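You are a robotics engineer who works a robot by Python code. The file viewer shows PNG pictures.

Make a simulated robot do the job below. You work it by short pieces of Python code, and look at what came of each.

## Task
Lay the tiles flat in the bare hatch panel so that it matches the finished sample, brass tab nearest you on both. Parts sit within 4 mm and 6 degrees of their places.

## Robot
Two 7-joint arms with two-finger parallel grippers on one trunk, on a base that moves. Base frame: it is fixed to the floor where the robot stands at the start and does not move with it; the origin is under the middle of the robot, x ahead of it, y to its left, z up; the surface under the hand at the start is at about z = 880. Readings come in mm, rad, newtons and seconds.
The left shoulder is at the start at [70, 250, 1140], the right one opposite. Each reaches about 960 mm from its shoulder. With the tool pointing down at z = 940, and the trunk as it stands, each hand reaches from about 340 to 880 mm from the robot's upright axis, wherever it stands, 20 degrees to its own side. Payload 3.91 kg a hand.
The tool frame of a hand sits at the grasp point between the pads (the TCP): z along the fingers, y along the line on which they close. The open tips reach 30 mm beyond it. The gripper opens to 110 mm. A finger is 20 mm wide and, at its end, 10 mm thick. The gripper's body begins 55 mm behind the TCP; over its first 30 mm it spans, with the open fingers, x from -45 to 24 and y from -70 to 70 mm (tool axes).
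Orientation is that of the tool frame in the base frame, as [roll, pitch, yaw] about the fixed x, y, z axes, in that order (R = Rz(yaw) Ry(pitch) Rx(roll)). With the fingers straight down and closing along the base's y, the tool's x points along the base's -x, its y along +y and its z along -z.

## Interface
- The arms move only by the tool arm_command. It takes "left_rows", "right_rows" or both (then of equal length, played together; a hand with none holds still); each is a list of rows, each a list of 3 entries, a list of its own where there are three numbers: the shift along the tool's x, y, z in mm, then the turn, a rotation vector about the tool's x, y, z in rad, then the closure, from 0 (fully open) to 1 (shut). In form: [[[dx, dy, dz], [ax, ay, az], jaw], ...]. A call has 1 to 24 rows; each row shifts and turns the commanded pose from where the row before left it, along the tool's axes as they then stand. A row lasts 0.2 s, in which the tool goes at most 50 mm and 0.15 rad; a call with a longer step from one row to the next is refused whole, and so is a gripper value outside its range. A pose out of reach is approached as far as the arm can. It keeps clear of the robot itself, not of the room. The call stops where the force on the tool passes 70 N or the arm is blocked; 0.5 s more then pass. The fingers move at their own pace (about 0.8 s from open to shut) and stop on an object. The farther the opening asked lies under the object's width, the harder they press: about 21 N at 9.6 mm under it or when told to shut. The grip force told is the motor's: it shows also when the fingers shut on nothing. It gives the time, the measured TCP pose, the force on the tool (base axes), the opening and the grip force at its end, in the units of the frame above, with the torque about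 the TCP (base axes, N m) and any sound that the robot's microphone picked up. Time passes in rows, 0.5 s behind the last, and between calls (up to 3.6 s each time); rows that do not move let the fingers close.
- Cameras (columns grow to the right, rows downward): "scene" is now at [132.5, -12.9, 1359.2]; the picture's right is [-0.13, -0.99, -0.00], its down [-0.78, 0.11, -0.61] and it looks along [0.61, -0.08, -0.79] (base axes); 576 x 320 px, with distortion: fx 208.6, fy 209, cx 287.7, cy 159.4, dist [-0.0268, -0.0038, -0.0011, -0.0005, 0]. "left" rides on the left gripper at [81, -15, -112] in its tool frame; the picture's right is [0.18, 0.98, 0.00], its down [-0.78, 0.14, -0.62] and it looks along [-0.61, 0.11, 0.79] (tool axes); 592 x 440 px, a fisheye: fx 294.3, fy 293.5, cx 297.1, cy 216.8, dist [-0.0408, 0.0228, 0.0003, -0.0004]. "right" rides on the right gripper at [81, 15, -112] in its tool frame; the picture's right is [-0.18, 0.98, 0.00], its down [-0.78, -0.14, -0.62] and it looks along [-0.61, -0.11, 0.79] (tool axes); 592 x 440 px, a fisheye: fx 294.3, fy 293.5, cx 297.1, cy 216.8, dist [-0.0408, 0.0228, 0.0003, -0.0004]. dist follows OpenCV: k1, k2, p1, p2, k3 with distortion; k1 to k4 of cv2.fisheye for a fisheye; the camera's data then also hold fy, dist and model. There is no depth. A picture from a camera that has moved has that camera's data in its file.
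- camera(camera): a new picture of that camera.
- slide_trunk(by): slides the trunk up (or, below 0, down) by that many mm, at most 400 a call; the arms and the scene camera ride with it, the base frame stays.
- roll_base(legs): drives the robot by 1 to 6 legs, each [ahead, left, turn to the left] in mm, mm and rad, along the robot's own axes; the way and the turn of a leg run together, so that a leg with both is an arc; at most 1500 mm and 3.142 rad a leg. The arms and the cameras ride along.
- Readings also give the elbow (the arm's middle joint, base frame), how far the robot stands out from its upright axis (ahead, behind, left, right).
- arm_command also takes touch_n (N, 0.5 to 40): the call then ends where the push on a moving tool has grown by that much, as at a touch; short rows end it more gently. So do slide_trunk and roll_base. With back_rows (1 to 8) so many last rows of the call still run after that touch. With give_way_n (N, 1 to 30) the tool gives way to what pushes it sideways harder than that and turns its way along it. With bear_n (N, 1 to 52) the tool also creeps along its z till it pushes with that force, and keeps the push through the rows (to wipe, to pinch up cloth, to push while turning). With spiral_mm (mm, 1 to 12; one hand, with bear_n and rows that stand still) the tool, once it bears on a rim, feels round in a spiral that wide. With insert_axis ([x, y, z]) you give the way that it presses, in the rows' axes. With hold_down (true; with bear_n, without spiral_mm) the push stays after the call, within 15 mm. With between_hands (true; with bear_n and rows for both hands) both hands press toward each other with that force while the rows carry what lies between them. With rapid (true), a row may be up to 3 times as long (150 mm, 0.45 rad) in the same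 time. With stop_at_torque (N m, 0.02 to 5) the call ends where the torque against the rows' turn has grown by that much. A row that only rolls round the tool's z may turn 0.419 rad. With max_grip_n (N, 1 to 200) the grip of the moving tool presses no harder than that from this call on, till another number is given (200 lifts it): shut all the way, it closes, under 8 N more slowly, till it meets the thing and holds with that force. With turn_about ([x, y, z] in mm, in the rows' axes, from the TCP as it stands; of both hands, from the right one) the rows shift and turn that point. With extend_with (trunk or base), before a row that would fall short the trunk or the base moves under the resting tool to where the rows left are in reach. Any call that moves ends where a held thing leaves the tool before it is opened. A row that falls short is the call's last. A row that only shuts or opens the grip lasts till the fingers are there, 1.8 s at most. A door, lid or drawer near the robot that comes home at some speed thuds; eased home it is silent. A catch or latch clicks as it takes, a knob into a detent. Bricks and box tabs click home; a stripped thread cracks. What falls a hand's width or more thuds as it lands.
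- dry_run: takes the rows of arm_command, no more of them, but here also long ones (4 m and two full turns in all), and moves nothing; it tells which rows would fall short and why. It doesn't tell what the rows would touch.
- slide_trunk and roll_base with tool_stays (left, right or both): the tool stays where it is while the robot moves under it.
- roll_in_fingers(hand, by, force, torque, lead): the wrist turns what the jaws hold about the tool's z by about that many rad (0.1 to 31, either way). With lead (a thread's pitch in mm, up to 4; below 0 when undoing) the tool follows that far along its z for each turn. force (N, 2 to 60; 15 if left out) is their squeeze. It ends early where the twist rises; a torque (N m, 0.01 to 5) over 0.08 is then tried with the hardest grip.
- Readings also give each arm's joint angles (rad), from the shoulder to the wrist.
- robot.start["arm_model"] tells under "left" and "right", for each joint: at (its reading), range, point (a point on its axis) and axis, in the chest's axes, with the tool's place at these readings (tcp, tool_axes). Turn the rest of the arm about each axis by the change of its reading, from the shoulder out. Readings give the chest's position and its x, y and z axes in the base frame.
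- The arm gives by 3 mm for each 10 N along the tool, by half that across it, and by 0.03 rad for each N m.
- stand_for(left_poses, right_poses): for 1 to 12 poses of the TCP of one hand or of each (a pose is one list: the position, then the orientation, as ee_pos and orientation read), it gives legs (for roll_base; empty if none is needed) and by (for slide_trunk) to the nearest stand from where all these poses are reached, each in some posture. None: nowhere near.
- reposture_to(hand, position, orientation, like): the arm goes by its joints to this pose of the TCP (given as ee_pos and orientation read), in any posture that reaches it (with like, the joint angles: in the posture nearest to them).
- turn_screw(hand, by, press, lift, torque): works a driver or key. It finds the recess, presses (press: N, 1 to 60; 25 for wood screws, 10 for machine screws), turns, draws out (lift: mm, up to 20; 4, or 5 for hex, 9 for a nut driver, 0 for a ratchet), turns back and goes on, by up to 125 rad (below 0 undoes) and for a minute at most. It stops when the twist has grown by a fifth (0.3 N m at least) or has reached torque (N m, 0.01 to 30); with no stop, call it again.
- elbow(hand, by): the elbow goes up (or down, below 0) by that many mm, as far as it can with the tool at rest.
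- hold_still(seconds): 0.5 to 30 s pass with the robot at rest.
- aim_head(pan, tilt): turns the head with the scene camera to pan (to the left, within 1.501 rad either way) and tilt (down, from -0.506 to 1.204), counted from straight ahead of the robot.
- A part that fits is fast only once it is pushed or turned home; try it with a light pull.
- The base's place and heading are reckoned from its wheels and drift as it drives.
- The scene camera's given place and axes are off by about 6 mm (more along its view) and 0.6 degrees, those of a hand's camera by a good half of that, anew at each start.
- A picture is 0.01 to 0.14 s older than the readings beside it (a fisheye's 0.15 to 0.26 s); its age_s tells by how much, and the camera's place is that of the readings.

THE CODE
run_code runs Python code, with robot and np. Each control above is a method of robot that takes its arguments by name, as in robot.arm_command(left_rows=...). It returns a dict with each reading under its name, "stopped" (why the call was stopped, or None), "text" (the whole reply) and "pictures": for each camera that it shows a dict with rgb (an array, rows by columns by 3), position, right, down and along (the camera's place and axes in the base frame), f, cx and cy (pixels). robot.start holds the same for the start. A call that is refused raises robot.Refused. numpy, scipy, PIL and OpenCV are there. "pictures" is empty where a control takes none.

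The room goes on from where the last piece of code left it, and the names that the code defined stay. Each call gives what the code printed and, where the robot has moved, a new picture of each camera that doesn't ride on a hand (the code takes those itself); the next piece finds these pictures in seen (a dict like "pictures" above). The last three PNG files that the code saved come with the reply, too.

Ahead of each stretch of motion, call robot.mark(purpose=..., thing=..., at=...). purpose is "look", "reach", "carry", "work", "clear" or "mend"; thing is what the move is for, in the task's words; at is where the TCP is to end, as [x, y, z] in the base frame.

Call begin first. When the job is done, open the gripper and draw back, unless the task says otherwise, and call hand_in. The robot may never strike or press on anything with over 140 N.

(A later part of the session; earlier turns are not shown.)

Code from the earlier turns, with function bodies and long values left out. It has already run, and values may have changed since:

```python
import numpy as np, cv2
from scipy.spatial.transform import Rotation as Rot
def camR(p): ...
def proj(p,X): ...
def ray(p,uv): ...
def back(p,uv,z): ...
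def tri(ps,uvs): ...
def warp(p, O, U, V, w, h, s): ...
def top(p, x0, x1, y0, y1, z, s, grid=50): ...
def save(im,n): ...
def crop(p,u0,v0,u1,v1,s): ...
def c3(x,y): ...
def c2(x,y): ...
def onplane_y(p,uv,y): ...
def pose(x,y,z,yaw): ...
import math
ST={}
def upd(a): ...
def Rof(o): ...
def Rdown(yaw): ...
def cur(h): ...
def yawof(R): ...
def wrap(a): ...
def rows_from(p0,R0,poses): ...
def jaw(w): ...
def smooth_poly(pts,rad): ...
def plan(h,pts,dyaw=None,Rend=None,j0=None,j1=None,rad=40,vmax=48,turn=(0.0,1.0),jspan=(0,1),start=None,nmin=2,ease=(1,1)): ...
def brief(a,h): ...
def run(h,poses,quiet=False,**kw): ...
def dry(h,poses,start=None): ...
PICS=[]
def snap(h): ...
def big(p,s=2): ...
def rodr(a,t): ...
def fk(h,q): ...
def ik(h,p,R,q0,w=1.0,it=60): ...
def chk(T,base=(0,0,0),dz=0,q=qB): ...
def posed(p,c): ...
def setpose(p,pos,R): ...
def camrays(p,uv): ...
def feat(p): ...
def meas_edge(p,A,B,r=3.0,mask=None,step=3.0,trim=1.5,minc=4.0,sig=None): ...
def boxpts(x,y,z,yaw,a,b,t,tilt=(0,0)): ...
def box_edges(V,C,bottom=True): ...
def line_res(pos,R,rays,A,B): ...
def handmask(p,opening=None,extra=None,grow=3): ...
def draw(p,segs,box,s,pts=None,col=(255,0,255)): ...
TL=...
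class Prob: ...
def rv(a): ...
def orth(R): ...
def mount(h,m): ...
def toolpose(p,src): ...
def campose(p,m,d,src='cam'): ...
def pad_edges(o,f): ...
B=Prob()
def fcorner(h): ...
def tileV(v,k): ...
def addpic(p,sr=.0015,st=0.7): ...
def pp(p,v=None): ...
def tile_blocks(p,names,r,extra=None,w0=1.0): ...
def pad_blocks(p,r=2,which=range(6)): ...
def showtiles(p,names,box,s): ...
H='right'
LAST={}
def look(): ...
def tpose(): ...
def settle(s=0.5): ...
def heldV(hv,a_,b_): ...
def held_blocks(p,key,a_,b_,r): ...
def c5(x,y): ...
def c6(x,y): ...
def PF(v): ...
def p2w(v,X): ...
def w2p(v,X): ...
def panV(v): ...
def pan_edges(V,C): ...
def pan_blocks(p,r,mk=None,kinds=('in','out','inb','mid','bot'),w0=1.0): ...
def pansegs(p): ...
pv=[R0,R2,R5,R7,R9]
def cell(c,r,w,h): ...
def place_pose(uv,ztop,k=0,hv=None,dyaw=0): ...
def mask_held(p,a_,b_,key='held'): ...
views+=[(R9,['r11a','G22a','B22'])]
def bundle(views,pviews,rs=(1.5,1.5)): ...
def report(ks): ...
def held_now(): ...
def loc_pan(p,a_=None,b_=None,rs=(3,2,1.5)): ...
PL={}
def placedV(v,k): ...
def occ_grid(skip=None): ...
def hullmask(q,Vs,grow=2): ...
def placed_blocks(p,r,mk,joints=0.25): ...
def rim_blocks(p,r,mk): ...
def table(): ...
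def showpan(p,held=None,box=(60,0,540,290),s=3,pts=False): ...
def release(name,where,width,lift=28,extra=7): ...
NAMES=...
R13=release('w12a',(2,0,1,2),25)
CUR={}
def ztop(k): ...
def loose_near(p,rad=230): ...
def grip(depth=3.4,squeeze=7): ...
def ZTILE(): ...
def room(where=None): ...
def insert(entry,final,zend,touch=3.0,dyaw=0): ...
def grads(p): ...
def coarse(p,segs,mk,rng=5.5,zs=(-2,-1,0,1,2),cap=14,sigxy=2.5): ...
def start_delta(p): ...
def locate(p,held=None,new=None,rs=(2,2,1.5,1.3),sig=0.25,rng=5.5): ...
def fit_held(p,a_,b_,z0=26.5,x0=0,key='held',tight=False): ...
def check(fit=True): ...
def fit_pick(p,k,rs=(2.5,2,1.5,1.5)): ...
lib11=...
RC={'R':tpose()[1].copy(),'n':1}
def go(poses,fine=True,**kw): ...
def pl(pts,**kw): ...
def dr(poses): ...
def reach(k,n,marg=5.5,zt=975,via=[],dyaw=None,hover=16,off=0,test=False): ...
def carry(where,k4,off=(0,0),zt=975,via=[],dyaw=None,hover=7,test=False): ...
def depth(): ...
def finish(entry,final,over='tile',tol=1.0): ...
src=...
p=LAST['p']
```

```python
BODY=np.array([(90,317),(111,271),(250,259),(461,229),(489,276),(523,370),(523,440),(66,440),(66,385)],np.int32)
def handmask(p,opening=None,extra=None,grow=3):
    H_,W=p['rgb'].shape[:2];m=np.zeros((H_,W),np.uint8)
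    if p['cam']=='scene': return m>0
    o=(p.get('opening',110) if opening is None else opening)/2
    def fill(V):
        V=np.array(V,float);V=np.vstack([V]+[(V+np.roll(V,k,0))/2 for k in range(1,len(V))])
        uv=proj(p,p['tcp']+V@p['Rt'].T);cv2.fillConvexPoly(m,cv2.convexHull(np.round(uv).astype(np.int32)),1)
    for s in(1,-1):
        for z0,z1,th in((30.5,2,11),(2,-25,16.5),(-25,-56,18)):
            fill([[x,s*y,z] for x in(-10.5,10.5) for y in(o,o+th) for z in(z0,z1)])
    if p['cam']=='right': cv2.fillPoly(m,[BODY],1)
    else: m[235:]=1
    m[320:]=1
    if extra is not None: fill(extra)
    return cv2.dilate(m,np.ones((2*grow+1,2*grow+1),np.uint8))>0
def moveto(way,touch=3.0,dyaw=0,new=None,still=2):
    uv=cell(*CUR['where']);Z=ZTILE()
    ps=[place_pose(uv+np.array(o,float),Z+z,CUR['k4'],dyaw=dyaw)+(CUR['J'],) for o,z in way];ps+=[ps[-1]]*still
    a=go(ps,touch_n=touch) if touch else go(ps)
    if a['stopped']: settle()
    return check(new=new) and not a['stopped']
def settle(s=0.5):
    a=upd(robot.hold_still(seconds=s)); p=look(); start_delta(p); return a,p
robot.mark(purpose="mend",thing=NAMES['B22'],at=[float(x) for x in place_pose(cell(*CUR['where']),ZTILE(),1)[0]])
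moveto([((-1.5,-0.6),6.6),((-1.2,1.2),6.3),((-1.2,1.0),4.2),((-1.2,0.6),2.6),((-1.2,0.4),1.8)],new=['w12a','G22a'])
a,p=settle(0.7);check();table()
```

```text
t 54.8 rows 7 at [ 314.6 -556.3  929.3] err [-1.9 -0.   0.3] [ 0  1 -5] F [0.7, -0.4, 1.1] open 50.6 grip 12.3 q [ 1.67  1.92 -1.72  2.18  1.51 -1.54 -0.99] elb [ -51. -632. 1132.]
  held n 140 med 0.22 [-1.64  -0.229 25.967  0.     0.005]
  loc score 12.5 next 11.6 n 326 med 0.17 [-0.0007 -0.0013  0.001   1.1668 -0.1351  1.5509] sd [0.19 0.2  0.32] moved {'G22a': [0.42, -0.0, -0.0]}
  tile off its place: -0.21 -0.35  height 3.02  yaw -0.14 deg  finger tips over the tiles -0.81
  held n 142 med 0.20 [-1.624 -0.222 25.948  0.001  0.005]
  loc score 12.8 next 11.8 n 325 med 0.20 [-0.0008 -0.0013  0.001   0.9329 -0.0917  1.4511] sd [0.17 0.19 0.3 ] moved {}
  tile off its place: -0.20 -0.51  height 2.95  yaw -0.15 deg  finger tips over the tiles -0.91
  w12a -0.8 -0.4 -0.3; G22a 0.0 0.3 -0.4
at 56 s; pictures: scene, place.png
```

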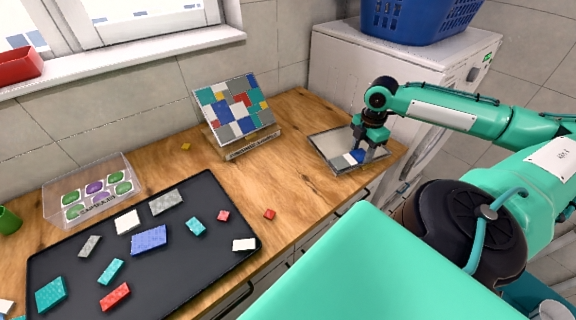

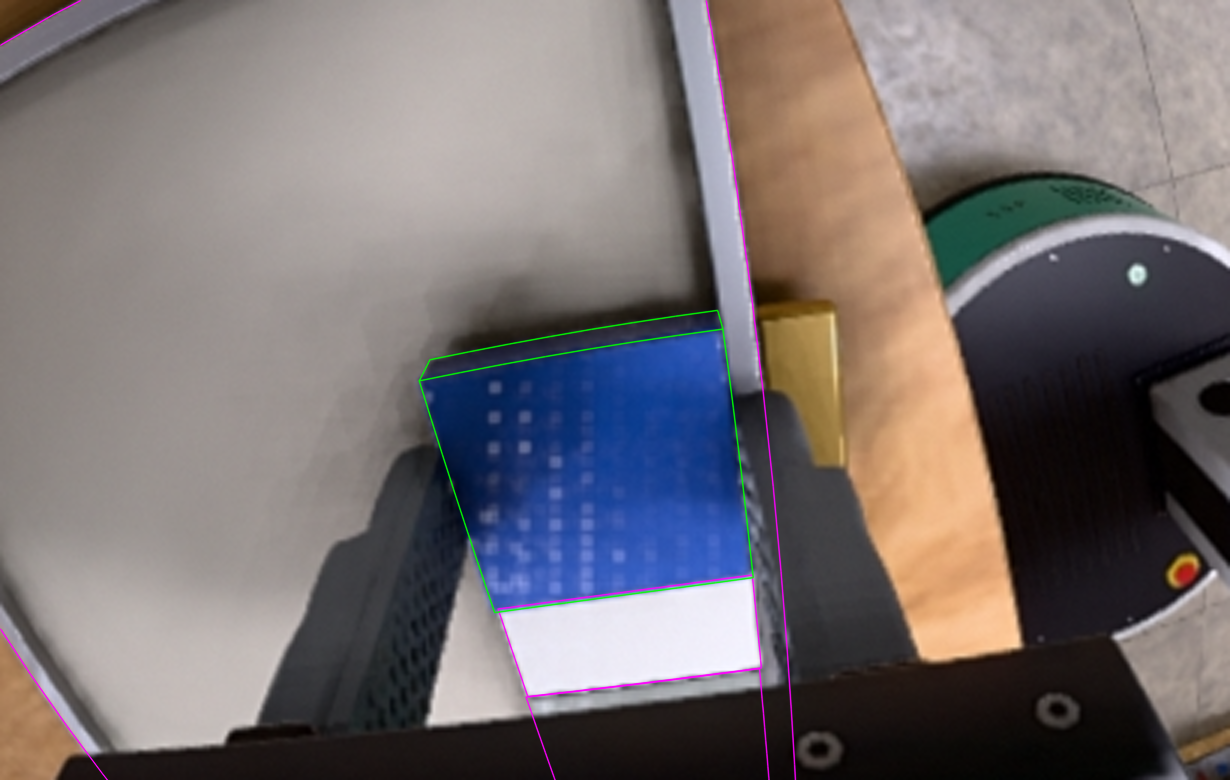

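```python
LOG=[]
_go=go
def ab(dxy):
    T=tpose()[0];sh=np.array(ST['chest position'][:2])+rv([0,0,ST['robot x, y, heading'][2]])[:2,:2]@[66.4,-248];el=np.array(ST['right_elbow'][:2])
    r2=T[:2]-sh;r4=T[:2]-el;e2=np.array([r2[1],-r2[0]])/np.linalg.norm(r2);e4=np.array([-r4[1],r4[0]])/np.linalg.norm(r4)
    return np.linalg.solve(np.c_[e4,e2],dxy[:2])
def moveto(way,touch=3.0,dyaw=0,new=None,still=2):
    uv=cell(*CUR['where']);Z=ZTILE();T0=tpose()[0].copy()
    ps=[place_pose(uv+np.array(o,float),Z+z,CUR['k4'],dyaw=dyaw)+(CUR['J'],) for o,z in way];ps+=[ps[-1]]*still
    a=go(ps,touch_n=touch) if touch else go(ps)
    if a['stopped']: settle()
    ok=check(new=new) and not a['stopped']
    c=ps[-1][0]-T0;r=tpose()[0]-T0;LOG.append((c,r,ab(c),ab(r)))
    print('  asked (elbow, shoulder, z)',np.round(ab(c),2),round(c[2],2),'got',np.round(ab(r),2),round(r[2],2))
    return ok
robot.mark(purpose="carry",thing=NAMES['B22'],at=[float(x) for x in place_pose(cell(*CUR['where']),ZTILE(),1)[0]])
moveto([((-1.0,-0.3),1.5)],new=['w12a'])
X,yw=held_now()
if X[2]-ZTILE()<3.5:
    p=release('B22',CUR['where'],CUR['w']);save(showpan(p,box=(90,20,500,280),s=2.5),'laid.png')
```

```text
t 56.4 rows 3 at [ 314.7 -556.2  929.2] err [-1.1  0.1  0.7] [ 0  2 -9] F [0.9, 0.4, -0.3] open 50.6 grip 12.8 q [ 1.66  1.92 -1.72  2.18  1.51 -1.54 -0.99] elb [ -47. -632. 1133.]
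   !! stopped in row 2 (right hand): the force on the tool changed by as much as was asked; the commanded pose now lies on the row's line, as far along as the tool got []
  held n 141 med 0.20 [-1.622 -0.207 25.924  0.     0.005]
  loc score 12.5 next 11.6 n 322 med 0.16 [-0.0003 -0.001  -0.0004  1.0779 -0.0291  1.5225] sd [0.19 0.19 0.31] moved {}
  tile off its place: -0.32 -0.41  height 3.01  yaw -0.30 deg  finger tips over the tiles -0.87
  asked (elbow, shoulder, z) [ 0.33 -0.67] -1.45 got [-0.05 -0.23] 0.04
t 58.6 rows 6 at [ 315.1 -555.   958.4] err [-0.4  2.   0.4] [-1  2 -7] F [-0.3, 0.3, -0.5] open 57.6 grip 0.1 q [ 1.68  1.92 -1.64  2.18  1.56 -1.61 -0.98] elb [ -49. -632. 1134.]
  loc score 13.1 next 10.8 n 500 med 0.15 [ 0.0003 -0.0006 -0.0004 -0.3537 -1.1545 -0.3918] sd [0.17 0.22 0.28] moved {}
  w12a -0.9 -0.2 -0.2; G22a 0.0 0.2 -0.4; B22 -0.2 -0.7 -0.2
at 59 s; pictures: scene, place.png, laid.png
```

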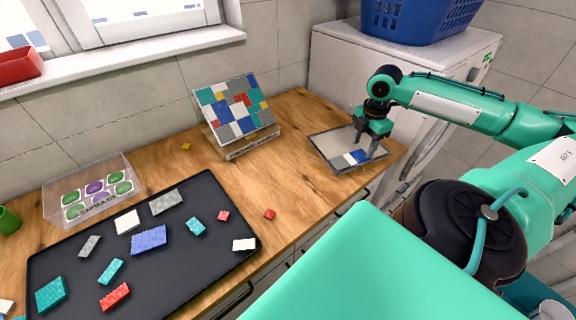

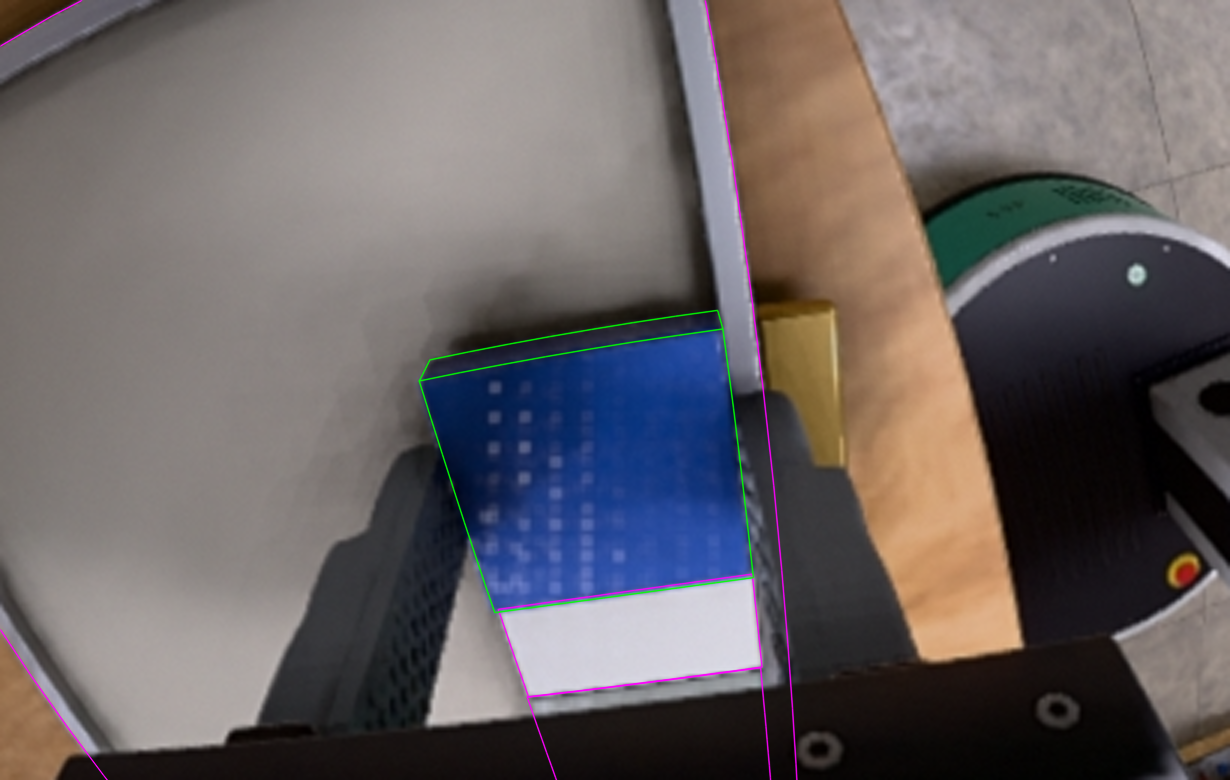

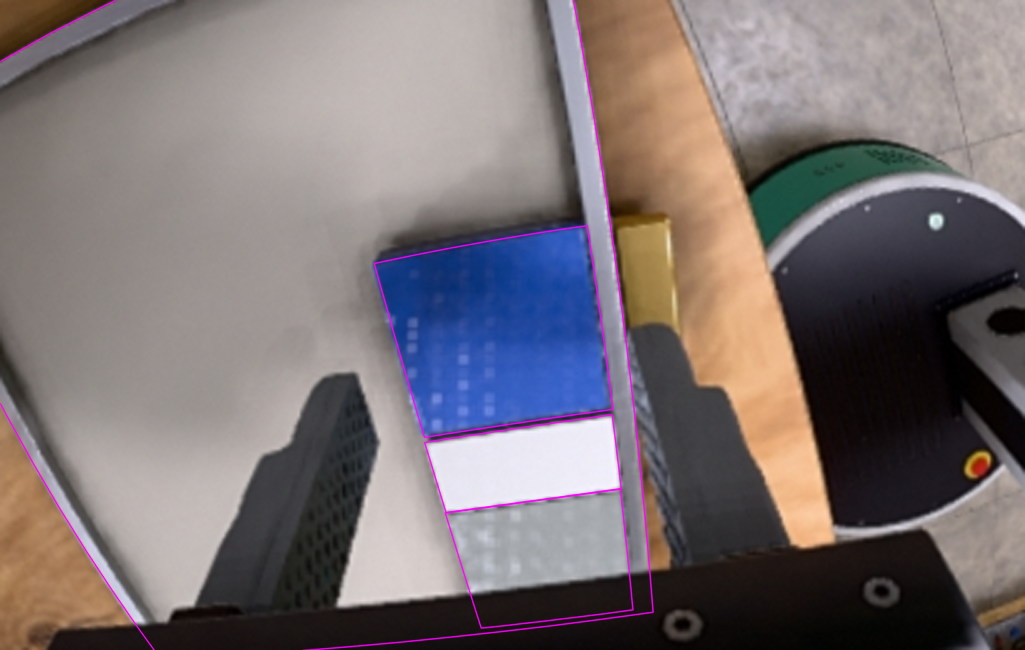

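```python
pa=LAST['p']
def side(p,v0,z0=870,z1=910):
    pass
ims=[]
for z in(890,898,903):
    row=[]
    for p in(R13,pa):
        q=pp(p);O=p2w(B.v,[-45,-75,z]);R_=PF(B.v)[1]
        row.append(warp(q,O,R_[:,0],-R_[:,1],90,50,8))
    ims.append(np.hstack(row))
save(np.vstack(ims),'a.png')
```

```text
at 59 s; pictures: a.png
```

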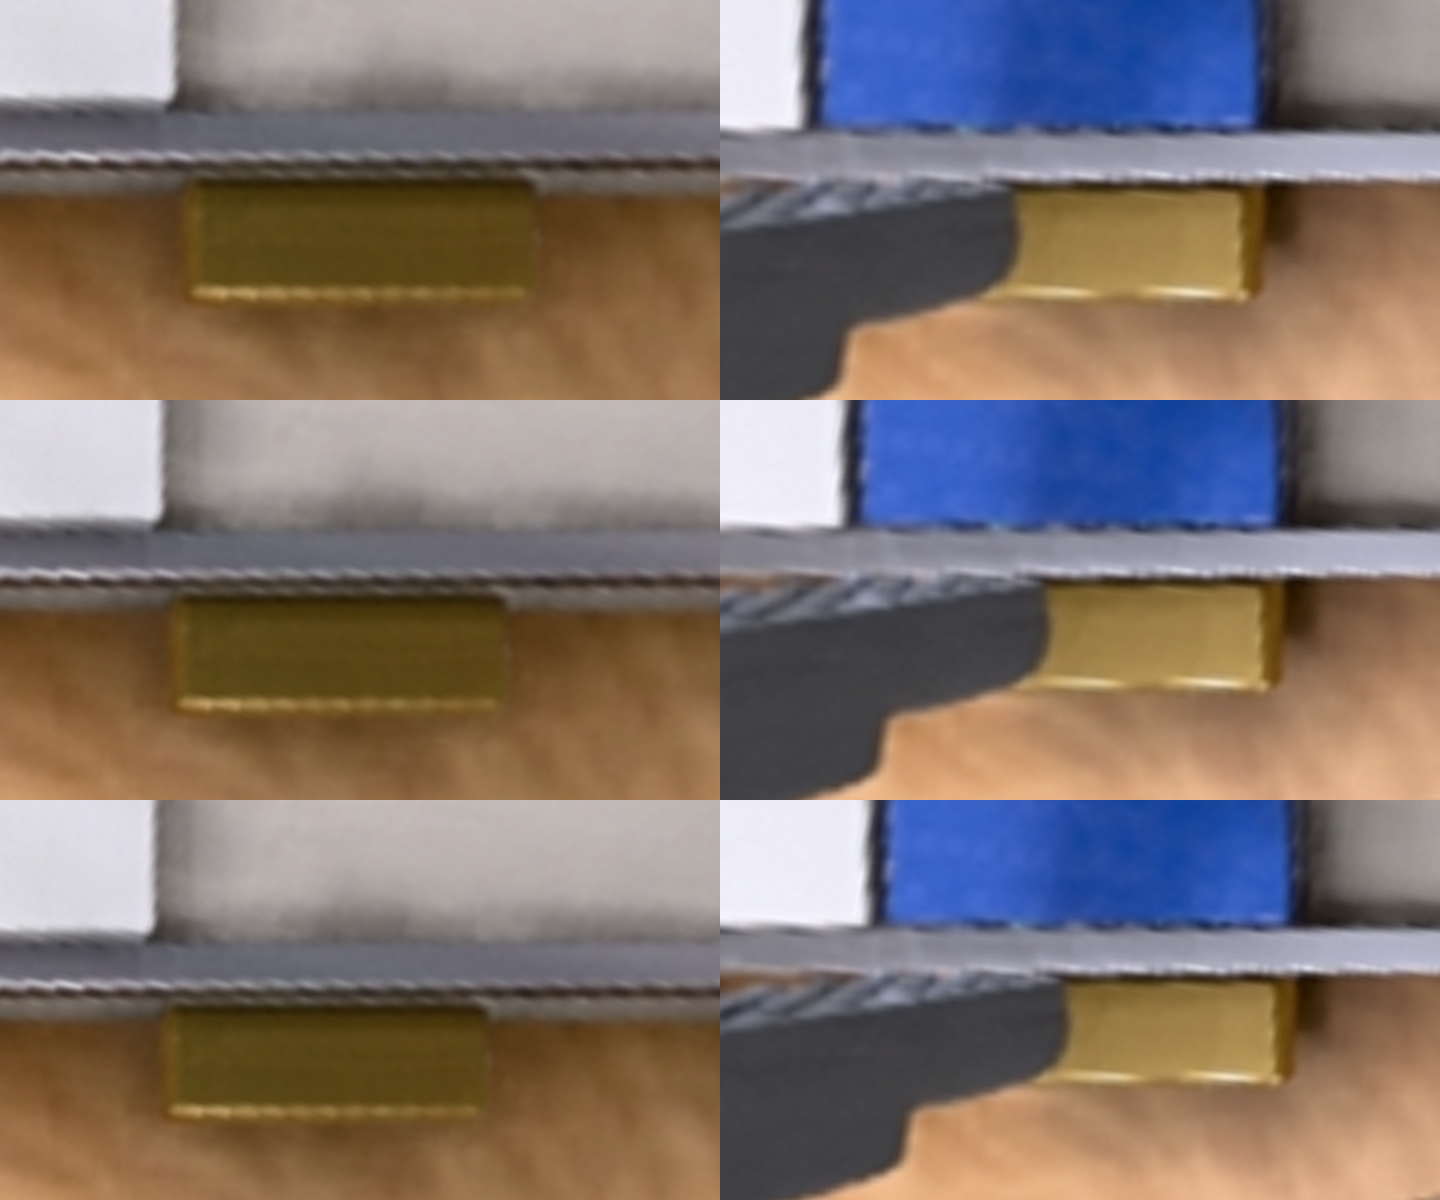

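```python
RP=[p for p in PICS if p['cam']=='right']
for p in RP: print(p['id'],np.round(p['tcp']),round(p['opening'],1),'fit' if 'pts' in p else '', end=' | ')
byid={p['id']:p for p in PICS}
```

```text
0 [ 349. -412. 1198.] 110.2  | 3 [ 349. -412. 1198.] 110.2  | 7 [ 409. -221. 1051.] 110.2  | 8 [ 409. -221. 1051.] 110.2  | 9 [ 412. -215.  938.] 38.0  | 10 [ 412. -215.  938.] 38.0  | 12 [ 412. -216.  939.] 38.0  | 15 [ 412. -216.  939.] 38.0  | 16 [ 446. -298.  937.] 38.0  | 17 [ 449. -297.  914.] 24.6  | 18 [ 449. -297.  914.] 26.2  | 19 [ 333. -516.  945.] 24.6  | 20 [ 327. -519.  930.] 24.6  | 21 [ 327. -520.  928.] 24.6  | 22 [ 327. -520.  928.] 24.6  | 23 [ 327. -518.  956.] 31.6 fit | 24 [ 521. -206.  930.] 60.9 fit | 25 [ 526. -202.  914.] 50.8  | 26 [ 341. -478.  942.] 50.8 fit | 27 [ 341. -479.  929.] 50.8  | 28 [ 341. -479.  929.] 50.8 fit | 29 [ 341. -478.  957.] 57.8 fit | 30 [ 672. -114.  933.] 61.6 fit | 31 [ 671. -112.  912.] 50.6  | 32 [ 314. -559.  937.] 50.6 fit | 33 [ 315. -554.  932.] 50.6  | 34 [ 316. -553.  932.] 50.6 fit | 35 [ 315. -556.  930.] 50.6 fit | 36 [ 315. -556.  930.] 50.6 fit | 37 [ 315. -556.  930.] 50.6  | 38 [ 315. -556.  930.] 50.6 fit | 39 [ 315. -555.  958.] 57.6 fit |
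at 59 s; pictures: none, as the robot has not moved
```

```python
import copy
PLsave=dict(PL);vs={k:B.v[k].copy() for k in B.v if k.startswith('p_')}
B.v['p_w12a'][:]=[-38.1,-65.2,0]
B.pr['ztile']=(np.array([3.0]),np.array([2.0]))
for k in('p_w12a','p_G22a'): B.pr[k]=(B.v[k].copy(),np.array([2,2,.05]))
hw=np.array([-1.1,-.2,27.1,-.005,0]);hg=np.array([1,-.25,27.55,0,0]);hb=np.array([-1.55,-.3,26,0,0])
sets=[(19,[],heldV(hw,2,1)),(20,[],heldV(hw,2,1)),(22,[],heldV(hw,2,1)),(23,['w12a'],None),(26,['w12a'],heldV(hg,2,2)),(28,['w12a'],heldV(hg,2,2)),(29,['w12a','G22a'],None),(32,['w12a','G22a'],heldV(hb,2,2))]
more=[(byid[24],['G22a','r11a']),(byid[30],['B22','Y11a','G32'])]
for it in range(2):
    bl=[]
    for p,ns in views+more:
        bl+=tile_blocks(p,ns,1.5,w0=0.6 if p['cam']=='scene' else 1)[0]
        if p['cam']!='scene' and p['opening']>30: bl+=pad_blocks(p,which=range(6) if p['opening']>55 else range(4))
    for p in pv: bl+=pan_blocks(p,1.5)[0]
    for i,ks,ex in sets:
        p=byid[i];PL.clear();PL.update({k:PLsave[k] for k in ks});mk=handmask(pp(p),extra=ex)
        bl+=rim_blocks(p,1.5,mk)[0]+placed_blocks(p,1.5,mk)[0]
    print(B.solve(bl,it=3,fs=.3))
report(['mright','pad','size','zg','pan','frm','zrim','ztile','p_w12a','p_G22a']+['d%d'%s[0] for s in sets])
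PL.clear();PL.update(PLsave)
for k in vs: B.v[k][:]=vs[k]
locate(LAST['p'],new=list(PL));table()
for i,a_,b_ in((18,2,1),(25,2,2),(31,2,2)):
    fit_held(byid[i],a_,b_,key='tmp')
```

```text
(7784, 0.11186961807882764)
(7779, 0.11305664018867055)
mright [ 0.0039  0.0056 -0.0018 -4.6967  4.4457  2.9797] [0.001 0.001 0.001 0.231 0.21  0.742]
pad [19.3004  0.2912 29.989 ] [0.147 0.103 0.642]
size [25.9965  1.0155  9.1489] [0.029 0.091 0.219]
zg [887.284  891.0913] [0.872 0.895]
pan [ 377.0977 -575.5774   -0.3182] [0.445 0.454 0.001]
frm [ 0.1583  5.8493  5.3469 11.167 ] [0.22  0.068 0.164 0.287]
zrim [898.5132] [0.822]
ztile [3.0476] [0.355]
p_w12a [-38.2182 -65.1676  -0.0028] [0.179 0.197 0.003]
p_G22a [-78.2364 -64.708   -0.0066] [0.309 0.234 0.007]
d19 [-0.0002  0.0005  0.0009 -0.313  -0.4947  0.1063] [0.002 0.002 0.001 0.406 0.421 0.438]
d20 [ 0.0008  0.     -0.0007  0.5416  1.5771 -0.1347] [0.002 0.002 0.001 0.408 0.417 0.43 ]
d22 [ 0.0002  0.0001  0.0001 -0.0939  0.3407 -0.3436] [0.002 0.002 0.001 0.408 0.416 0.427]
d23 [-0.0003  0.0003 -0.0009  0.4125  1.0027  0.2501] [0.002 0.002 0.001 0.408 0.417 0.438]
d26 [-0.      0.0017 -0.0004 -1.3836 -1.1025 -0.2505] [0.002 0.002 0.001 0.371 0.444 0.447]
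d28 [-0.0001 -0.0001  0.0005 -0.2972 -0.5149  0.4343] [0.002 0.002 0.001 0.37  0.44  0.44 ]
d29 [-0.0002 -0.0005  0.0007  0.4531  0.1696 -0.3808] [0.002 0.002 0.001 0.378 0.45  0.437]
d32 [-0.002  -0.0004  0.0016 -0.1307 -1.6095  0.5503] [0.002 0.002 0.002 0.427 0.538 0.447]
  loc score 13.0 next 11.1 n 498 med 0.14 [ 0.0003 -0.0007  0.0001 -0.9781 -0.0442 -0.3866] sd [0.21 0.22 0.31] moved {'w12a': [-0.36, 0.09, -0.0]}
  w12a -1.2 -0.1 -0.4; G22a -0.0 0.2 -0.4; B22 -0.3 -0.7 -0.3
  held n 84 med 0.18 [-0.561 -0.026 26.482 -0.003 -0.007]
  held n 147 med 0.19 [ 1.531 -0.077 26.94   0.001  0.   ]
  held n 144 med 0.12 [-1.143 -0.198 25.416  0.     0.005]
at 59 s; pictures: none, as the robot has not moved
```

```python
lib12=r'''
TIP=31.4
def depth(): return TIP-B.v['held'][2]
def touching(where=None):
    c,r,w,h=where or CUR['where']
    return [k for k,(c2,r2,w2,h2) in PL.items() if (min(c+w,c2+w2)-max(c,c2)>0 and (r2+h2==r or r+h==r2)) or (min(r+h,r2+h2)-max(r,r2)>0 and (c2+w2==c or c+w==c2))]
def push_model(k,xy=None,where=None,depth_=0):
    """shift the modelled neighbours out of the way of tile k (towards -u, -v)"""
    c,r,w,h=where or PL[k];o=(B.v['p_'+k][:2] if xy is None else xy)-cell(c,r,w,h);out=[]
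    for m,(c2,r2,w2,h2) in PL.items():
        if m==k: continue
        o2=B.v['p_'+m][:2]-cell(*PL[m])
        for ax,adj in((0,min(r+h,r2+h2)-max(r,r2)>0 and c2+w2==c),(1,min(c+w,c2+w2)-max(c,c2)>0 and r2+h2==r)):
            if adj and o2[ax]>o[ax]+1.0+0.15:
                lim=-0.65-(0 if (c2,r2)[ax]==0 else 1.0*((c2,r2)[ax]+1)//2)
                B.v['p_'+m][ax]-=o2[ax]-max(o[ax]+1.0,min(lim,o2[ax]));out+=[m]+push_model(m)
    return out
def finish(entry,final,over='tile',tol=1.1,dyaw=0):
    zend={'tile':depth()+0.2,'rim':max(0.5,depth()-B.v['ztile'][0]+0.2),'free':0.5}[over]
    entry=np.array(entry,float);final=np.array(final,float);z0=held_now()[0][2]-ZTILE()
    zs=max(zend+0.3,3.6)
    way=[(entry,min(z0,12.0)),(entry,9.5),(entry,7.3),(entry,max(5.3,zs)),((entry+final)/2,zs),(final,max(zend,zs-1.6)),(final,zend)]
    moveto(way,dyaw=dyaw,still=2)
    return letgo(zend,final,tol)
def letgo(zend,final,tol=1.1):
    X,yw=held_now();e=X[:2]-cell(*CUR['where'])-final
    if X[2]-ZTILE()<min(zend+1.8,6.4) and np.abs(e).max()<tol and abs(ST['right_opening']-CUR['w'])<1.5 and np.abs(B.v['held']-CUR['h0'])[:3].max()<0.8:
        p=release(CUR['k'],CUR['where'],CUR['w']);save(showpan(p,box=(90,20,500,280),s=2.5),'laid.png');return True
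    print('NOT RELEASED');return False
def release(name,where,width,lift=28,extra=7):
    X,yw=held_now();k=round(yw/(math.pi/2))
    PL[name]=where;B.add('p_'+name,[X[0],X[1],yw-k*math.pi/2],[2,2,.05]);pushed=push_model(name)
    T,R=tpose();J=jaw(width+extra)
    robot.mark(purpose="clear",thing=NAMES[name],at=[float(x) for x in T+[0,0,lift]])
    ps=[(T,R,J),(T,R,J),(T+[0,0,lift*.35],R,J),(T+[0,0,lift*.85],R,J),(T+[0,0,lift],R,J),(T+[0,0,lift],R,J)]
    a=go(ps);p=LAST['p'];locate(p,new=[name]+pushed);table();return p
'''
open('lib12.py','w').write(lib12); exec(lib12)
B.v['p_G22a'][0]=-78.35
if reach('t12b',1) and grip(depth=3.0):
    lo,hi=room((5,0,1,2))
    print(carry((5,0,1,2),1,off=(0.8,2.6)))
```

```text
t 62.8 rows 15 at [454. -51. 938.] err [ 2.4 -0.9  1.1] [-1 -2  0] F [0.8, 0.1, -0.2] open 61.9 grip 0.1 q [ 1.61  0.49 -1.64  2.07  1.57 -1.51 -0.13] elb [ 433. -422. 1152.]
  pick score 21.9 16.2 n 389 med 0.09 [ 0.0006 -0.0018 -0.0018 -0.7555  1.6094 -1.5405] sd z 0.12 tile moved [-0.193 -0.152  0.018 -0.   ] own pts 105 med 0.08
t 64.2 rows 6 at [450.  -51.7 919.6] err [-1.3 -1.4  1.6] [-2  0 -3] F [-0.4, 0.7, 0.0] open 50.4 grip 13.7 q [ 1.58  0.49 -1.66  2.08  1.53 -1.49 -0.12] elb [ 432. -422. 1143.]
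  held n 113 med 0.15 [-1.32  -0.163 26.902 -0.002 -0.008]
  room u -1.12..52.63  v -0.63..130.63
t 68.3 rows 17 at [ 304.4 -592.9  945.9] err [-0.4  2.1  1.3] [-1  4 -4] F [0.1, 0.8, -0.1] open 50.4 grip 13.3 q [ 1.66  1.97 -1.63  2.11  1.55 -1.61 -1.1 ] elb [ -68. -626. 1123.]
  held n 118 med 0.29 [-1.548 -0.13  26.944 -0.001  0.002]
  loc score 12.8 next 11.1 n 303 med 0.14 [-0.0013  0.0004  0.0005 -0.8366 -2.5076 -0.3614] sd [0.17 0.14 0.34] moved {}
  tile off its place: 1.54 1.50  height 16.99  yaw -0.22 deg  finger tips over the tiles 14.14
True
at 68 s; pictures: scene, pick.png, place.png
```

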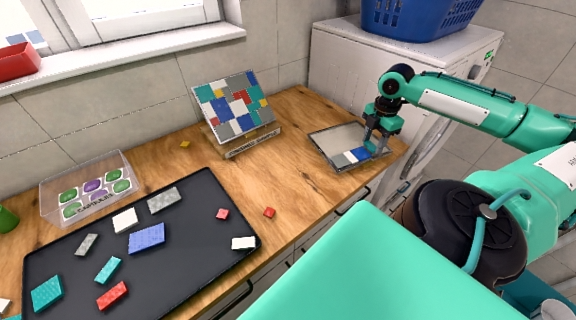

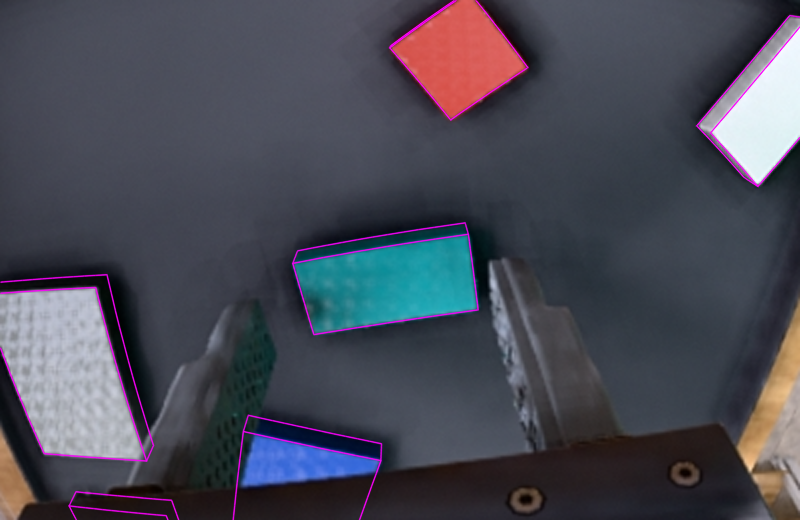

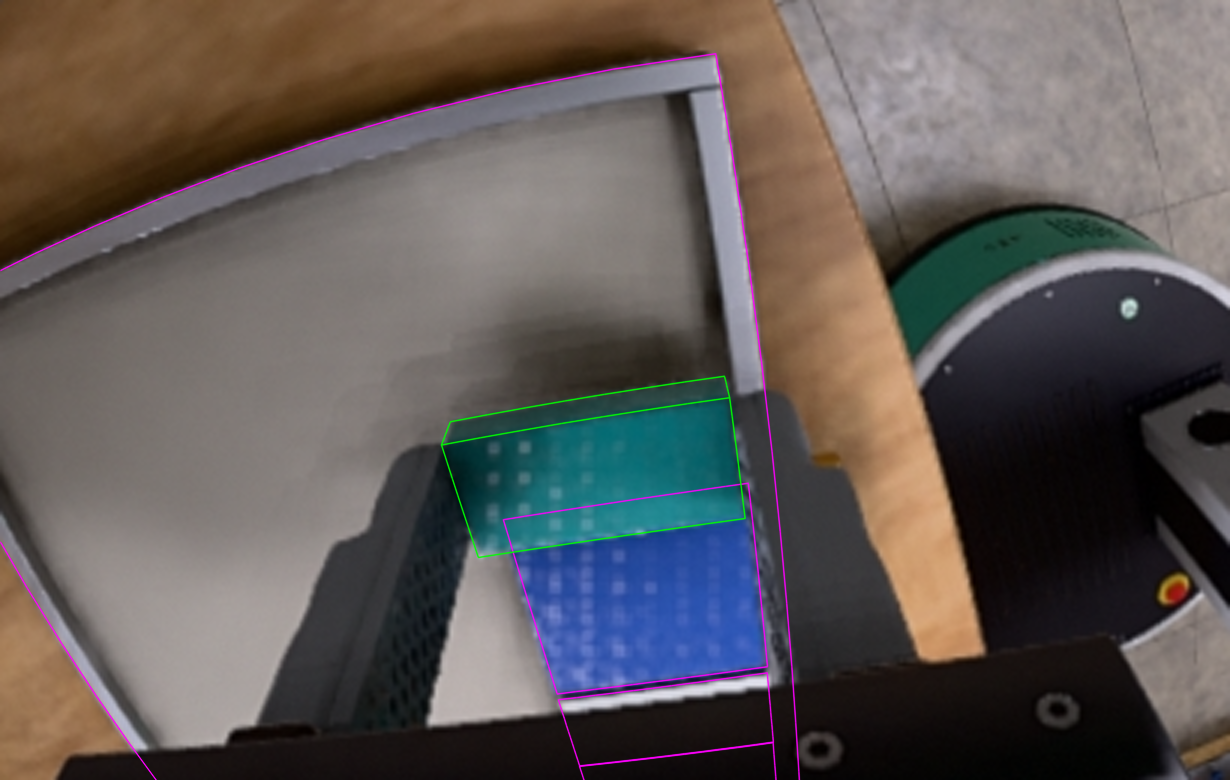

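```python
finish((1.2,1.8),(-1.8,0.1),'rim')
```

```text
t 70.3 rows 9 at [ 305.8 -591.3  929.6] err [ 2.6  0.8 -0.5] [-2  3 -6] F [0.0, -0.6, -0.4] open 50.4 grip 13.7 q [ 1.64  1.96 -1.66  2.12  1.53 -1.56 -1.09] elb [ -64. -626. 1125.]
   !! stopped in row 7 (right hand): the force on the tool changed by as much as was asked; the commanded pose now lies on the row's line, as far along as the tool got []
  held n 116 med 0.21 [-1.526 -0.136 27.149 -0.001  0.003]
  loc score 12.5 next 10.9 n 306 med 0.19 [-0.0011  0.0002 -0.0007 -0.6298 -0.3805 -0.5545] sd [0.14 0.11 0.33] moved {}
  tile off its place: -3.29 1.31  height 1.29  yaw -0.23 deg  finger tips over the tiles -1.35
  asked (elbow, shoulder, z) [3.61 0.05] -15.39 got [ 3.62 -1.98] -15.49
NOT RELEASED
at 71 s; pictures: scene, place.png
```

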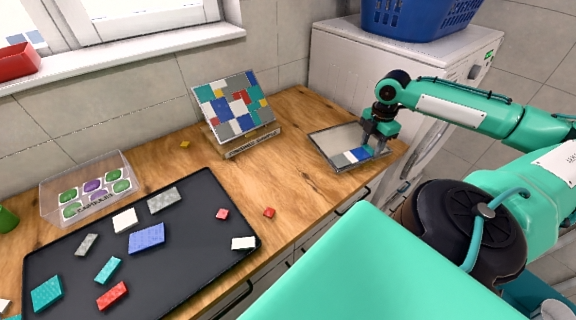

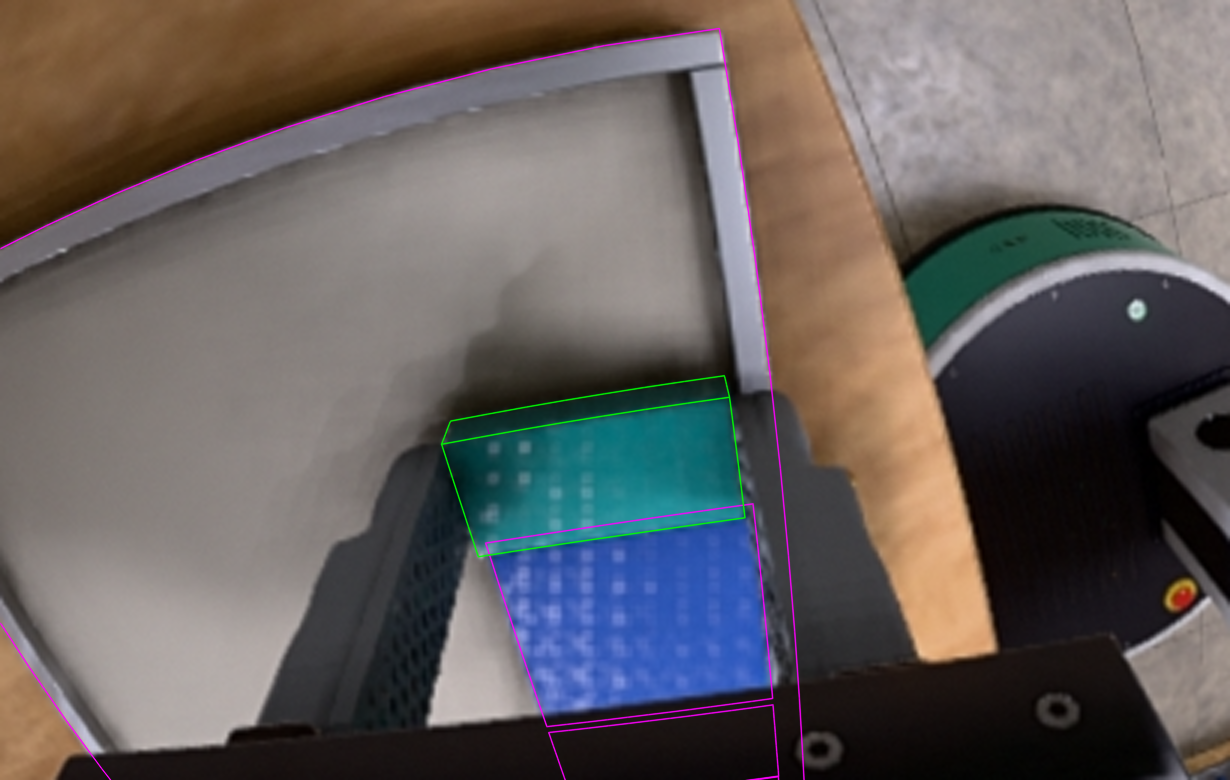

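```python
pushed=push_model('t12b',held_now()[0][:2],CUR['where']);print(pushed);table()
moveto([((-2.5,0.6),1.7),((-1.9,0.2),1.6)],new=pushed)
if np.hypot(*(held_now()[0][:2]-cell(*CUR['where'])))<2.7: letgo(1.6,np.array([-1.9,0.2]))
```

```text
['B22']
  w12a -1.2 -0.1 -0.4; G22a -0.3 0.2 -0.4; B22 -2.3 -0.4 -0.3
t 71.8 rows 4 at [ 304.  -590.9  929.9] err [ 0.6  1.  -0.5] [-2  2 -1] F [0.8, -0.6, -0.9] open 50.4 grip 13.8 q [ 1.63  1.97 -1.66  2.12  1.53 -1.56 -1.1 ] elb [ -70. -626. 1125.]
  held n 116 med 0.20 [-1.502 -0.162 27.125 -0.001  0.003]
  loc score 12.5 next 10.6 n 302 med 0.19 [-0.0014  0.0007 -0.0014 -1.4368  0.5544  0.32  ] sd [0.16 0.11 0.34] moved {'B22': [-0.0, 0.43, 0.01]}
  tile off its place: -3.02 -0.27  height 1.65  yaw 0.25 deg  finger tips over the tiles -1.02
  asked (elbow, shoulder, z) [-0.02  1.87] 0.3 got [1.23 1.76] 0.33
at 72 s; pictures: scene, place.png
```

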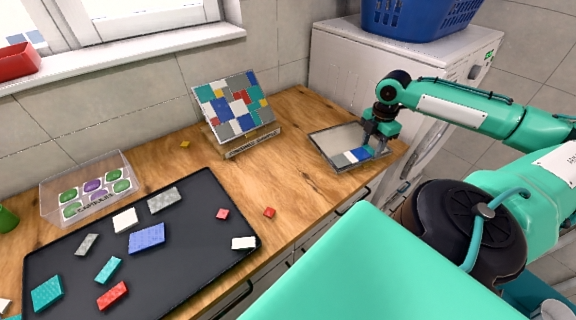

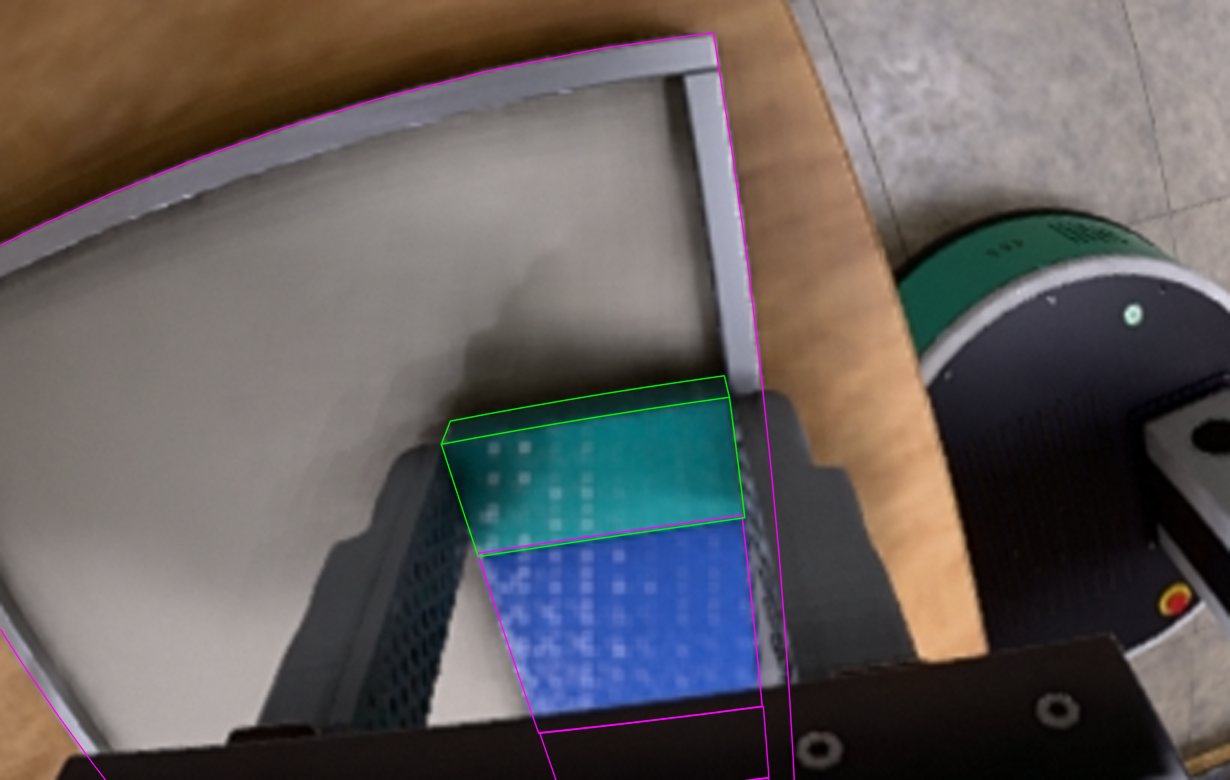

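```python
moveto([((-2.2,0.0),1.7),((-1.5,0.1),1.7)])
if np.hypot(*(held_now()[0][:2]-cell(*CUR['where'])))<2.7: letgo(1.6,np.array([-1.5,0.1]),tol=1.5)
```

```text
t 72.8 rows 4 at [ 303.  -592.2  930.8] err [-0.1  0.1  0.4] [-4  3  2] F [-0.1, -0.3, 0.0] open 50.4 grip 14.0 q [ 1.63  1.97 -1.66  2.12  1.53 -1.56 -1.11] elb [ -70. -626. 1125.]
  held n 116 med 0.12 [-1.458 -0.184 26.863 -0.001  0.   ]
  loc score 12.7 next 11.0 n 301 med 0.17 [ 0.0004  0.0001 -0.0009 -1.134  -0.2631 -0.3324] sd [0.15 0.11 0.33] moved {}
  tile off its place: -0.76 -0.24  height 2.25  yaw 0.18 deg  finger tips over the tiles -0.68
  asked (elbow, shoulder, z) [-1.4   0.41] 0.05 got [-1.54  0.95] 0.34
t 74.7 rows 6 at [ 303.5 -592.9  957.6] err [ 0.8 -0.2 -1.1] [-3  1 -7] F [0.1, -0.3, -0.6] open 57.2 grip 0.1 q [ 1.64  1.97 -1.58  2.12  1.57 -1.63 -1.1 ] elb [ -67. -625. 1127.]
  loc score 13.3 next 11.6 n 439 med 0.15 [-0.0002 -0.0006  0.0002 -0.9918 -0.027   0.3172] sd [0.18 0.16 0.31] moved {'t12b': [-0.29, -0.48, 0.0]}
  w12a -1.2 -0.1 -0.3; G22a -0.3 0.2 -0.4; B22 -2.3 -0.1 -0.1; t12b -1.0 -0.7 0.3
at 75 s; pictures: scene, place.png, laid.png
```

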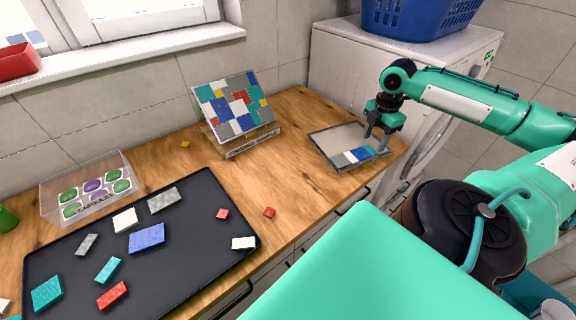

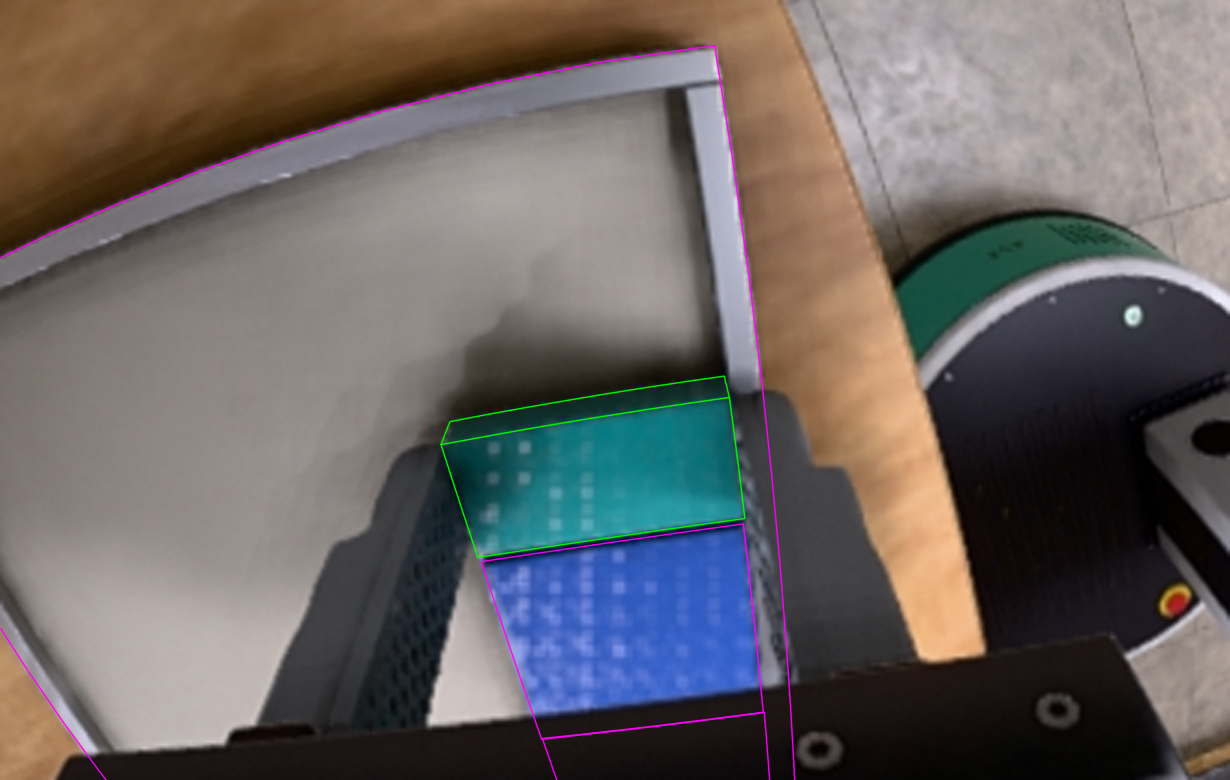

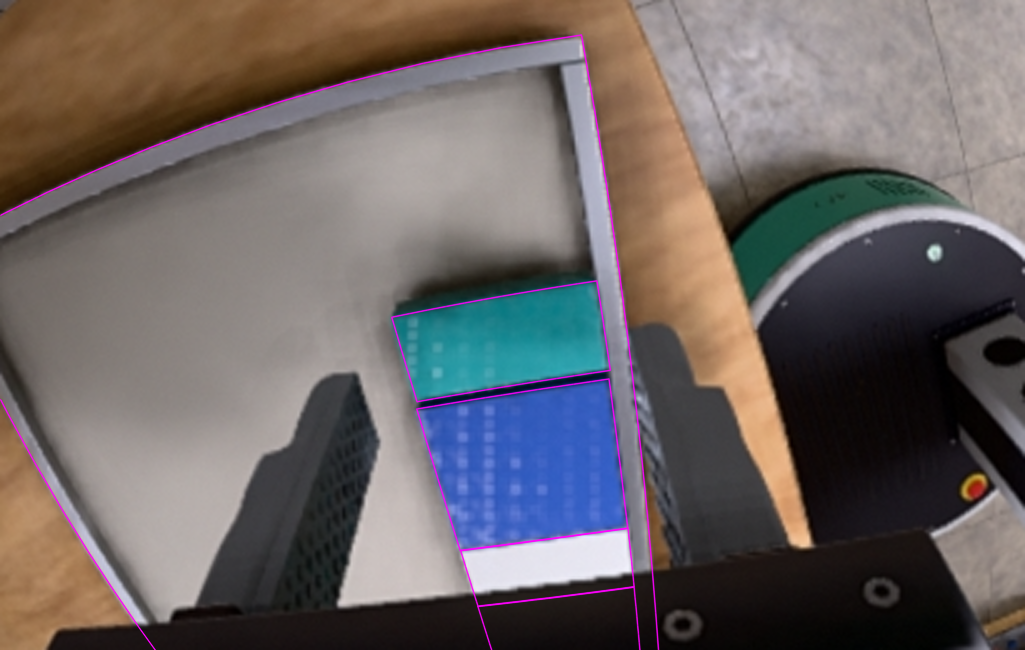

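```python
if reach('r11b',0,zt=970) and grip(depth=2.7):
    lo,hi=room((0,2,1,1))
    print(carry((0,2,1,1),0,off=(2.0,2.0),zt=970))
    for i in range(2):
        a,p=settle(0.5);print(a['right_ee_pos'],np.round(toolpose(p,'cam')[0],1),a['chest position']);check()
```

```text
t 77.3 rows 12 at [ 357.2 -207.8  932.5] err [ 1.3  2.3 -0.5] [-1  2  2] F [-0.7, 0.1, -0.4] open 35.8 grip 0.0 q [ 1.57  1.   -1.62  2.48  1.52 -1.54  1.1 ] elb [ 305. -575. 1135.]
  pick score 15.8 12.4 n 136 med 0.13 [-0.0004 -0.0005 -0.0003  1.5874 -0.0007  1.11  ] sd z 0.65 tile moved [-0.127  0.787 -0.039 -0.004] own pts 61 med 0.18
t 79.4 rows 6 at [ 354.8 -211.1  914.2] err [-1.1 -1.8 -0. ] [-2  3  1] F [0.1, 0.1, 0.6] open 25.0 grip 14.6 q [ 1.53  1.01 -1.65  2.48  1.46 -1.52  1.1 ] elb [ 299. -578. 1126.]
  held n 60 med 0.21 [-2.551 -0.234 27.878 -0.003  0.004]
  room u -0.63..182.63  v -0.57..104.63
t 81.8 rows 11 at [ 378.1 -485.5  946.2] err [-1.7 -3.   0.6] [ 0  2 -4] F [0.4, 0.3, -1.2] open 25.0 grip 14.2 q [ 1.54  1.69 -1.53  2.2   1.58 -1.57  0.84] elb [  42. -650. 1134.]
  held n 60 med 0.16 [-2.446 -0.252 27.911 -0.003 -0.001]
  loc score 12.7 next 11.5 n 508 med 0.15 [-0.0001 -0.0001 -0.0015 -0.9866  0.3639 -1.8518] sd [0.14 0.17 0.29] moved {}
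  tile off its place: 5.12 0.71  height 15.65  yaw -0.29 deg  finger tips over the tiles 13.76
True
[377.6, -485.4, 945.4] [ 378.9 -485.3  947. ] [3.4, 0.7, 1133.1]
  held n 60 med 0.16 [-2.439 -0.254 27.907 -0.003 -0.002]
  loc score 12.8 next 11.7 n 509 med 0.14 [ 0.0005  0.0006 -0.0009 -1.314  -0.1027 -1.5257] sd [0.14 0.16 0.29] moved {}
  tile off its place: 5.48 0.64  height 15.95  yaw -0.26 deg  finger tips over the tiles 14.06
[377.7, -485.3, 945.5] [ 379.  -485.3  947. ] [3.4, 0.7, 1133.1]
  held n 60 med 0.15 [-2.44  -0.253 27.906 -0.003 -0.002]
  loc score 12.5 next 11.5 n 503 med 0.14 [ 0.0006  0.0008 -0.0008 -1.2632  0.0041 -1.49  ] sd [0.14 0.16 0.29] moved {}
  tile off its place: 5.34 0.67  height 16.00  yaw -0.24 deg  finger tips over the tiles 14.11
at 83 s; pictures: scene, pick.png, place.png
```

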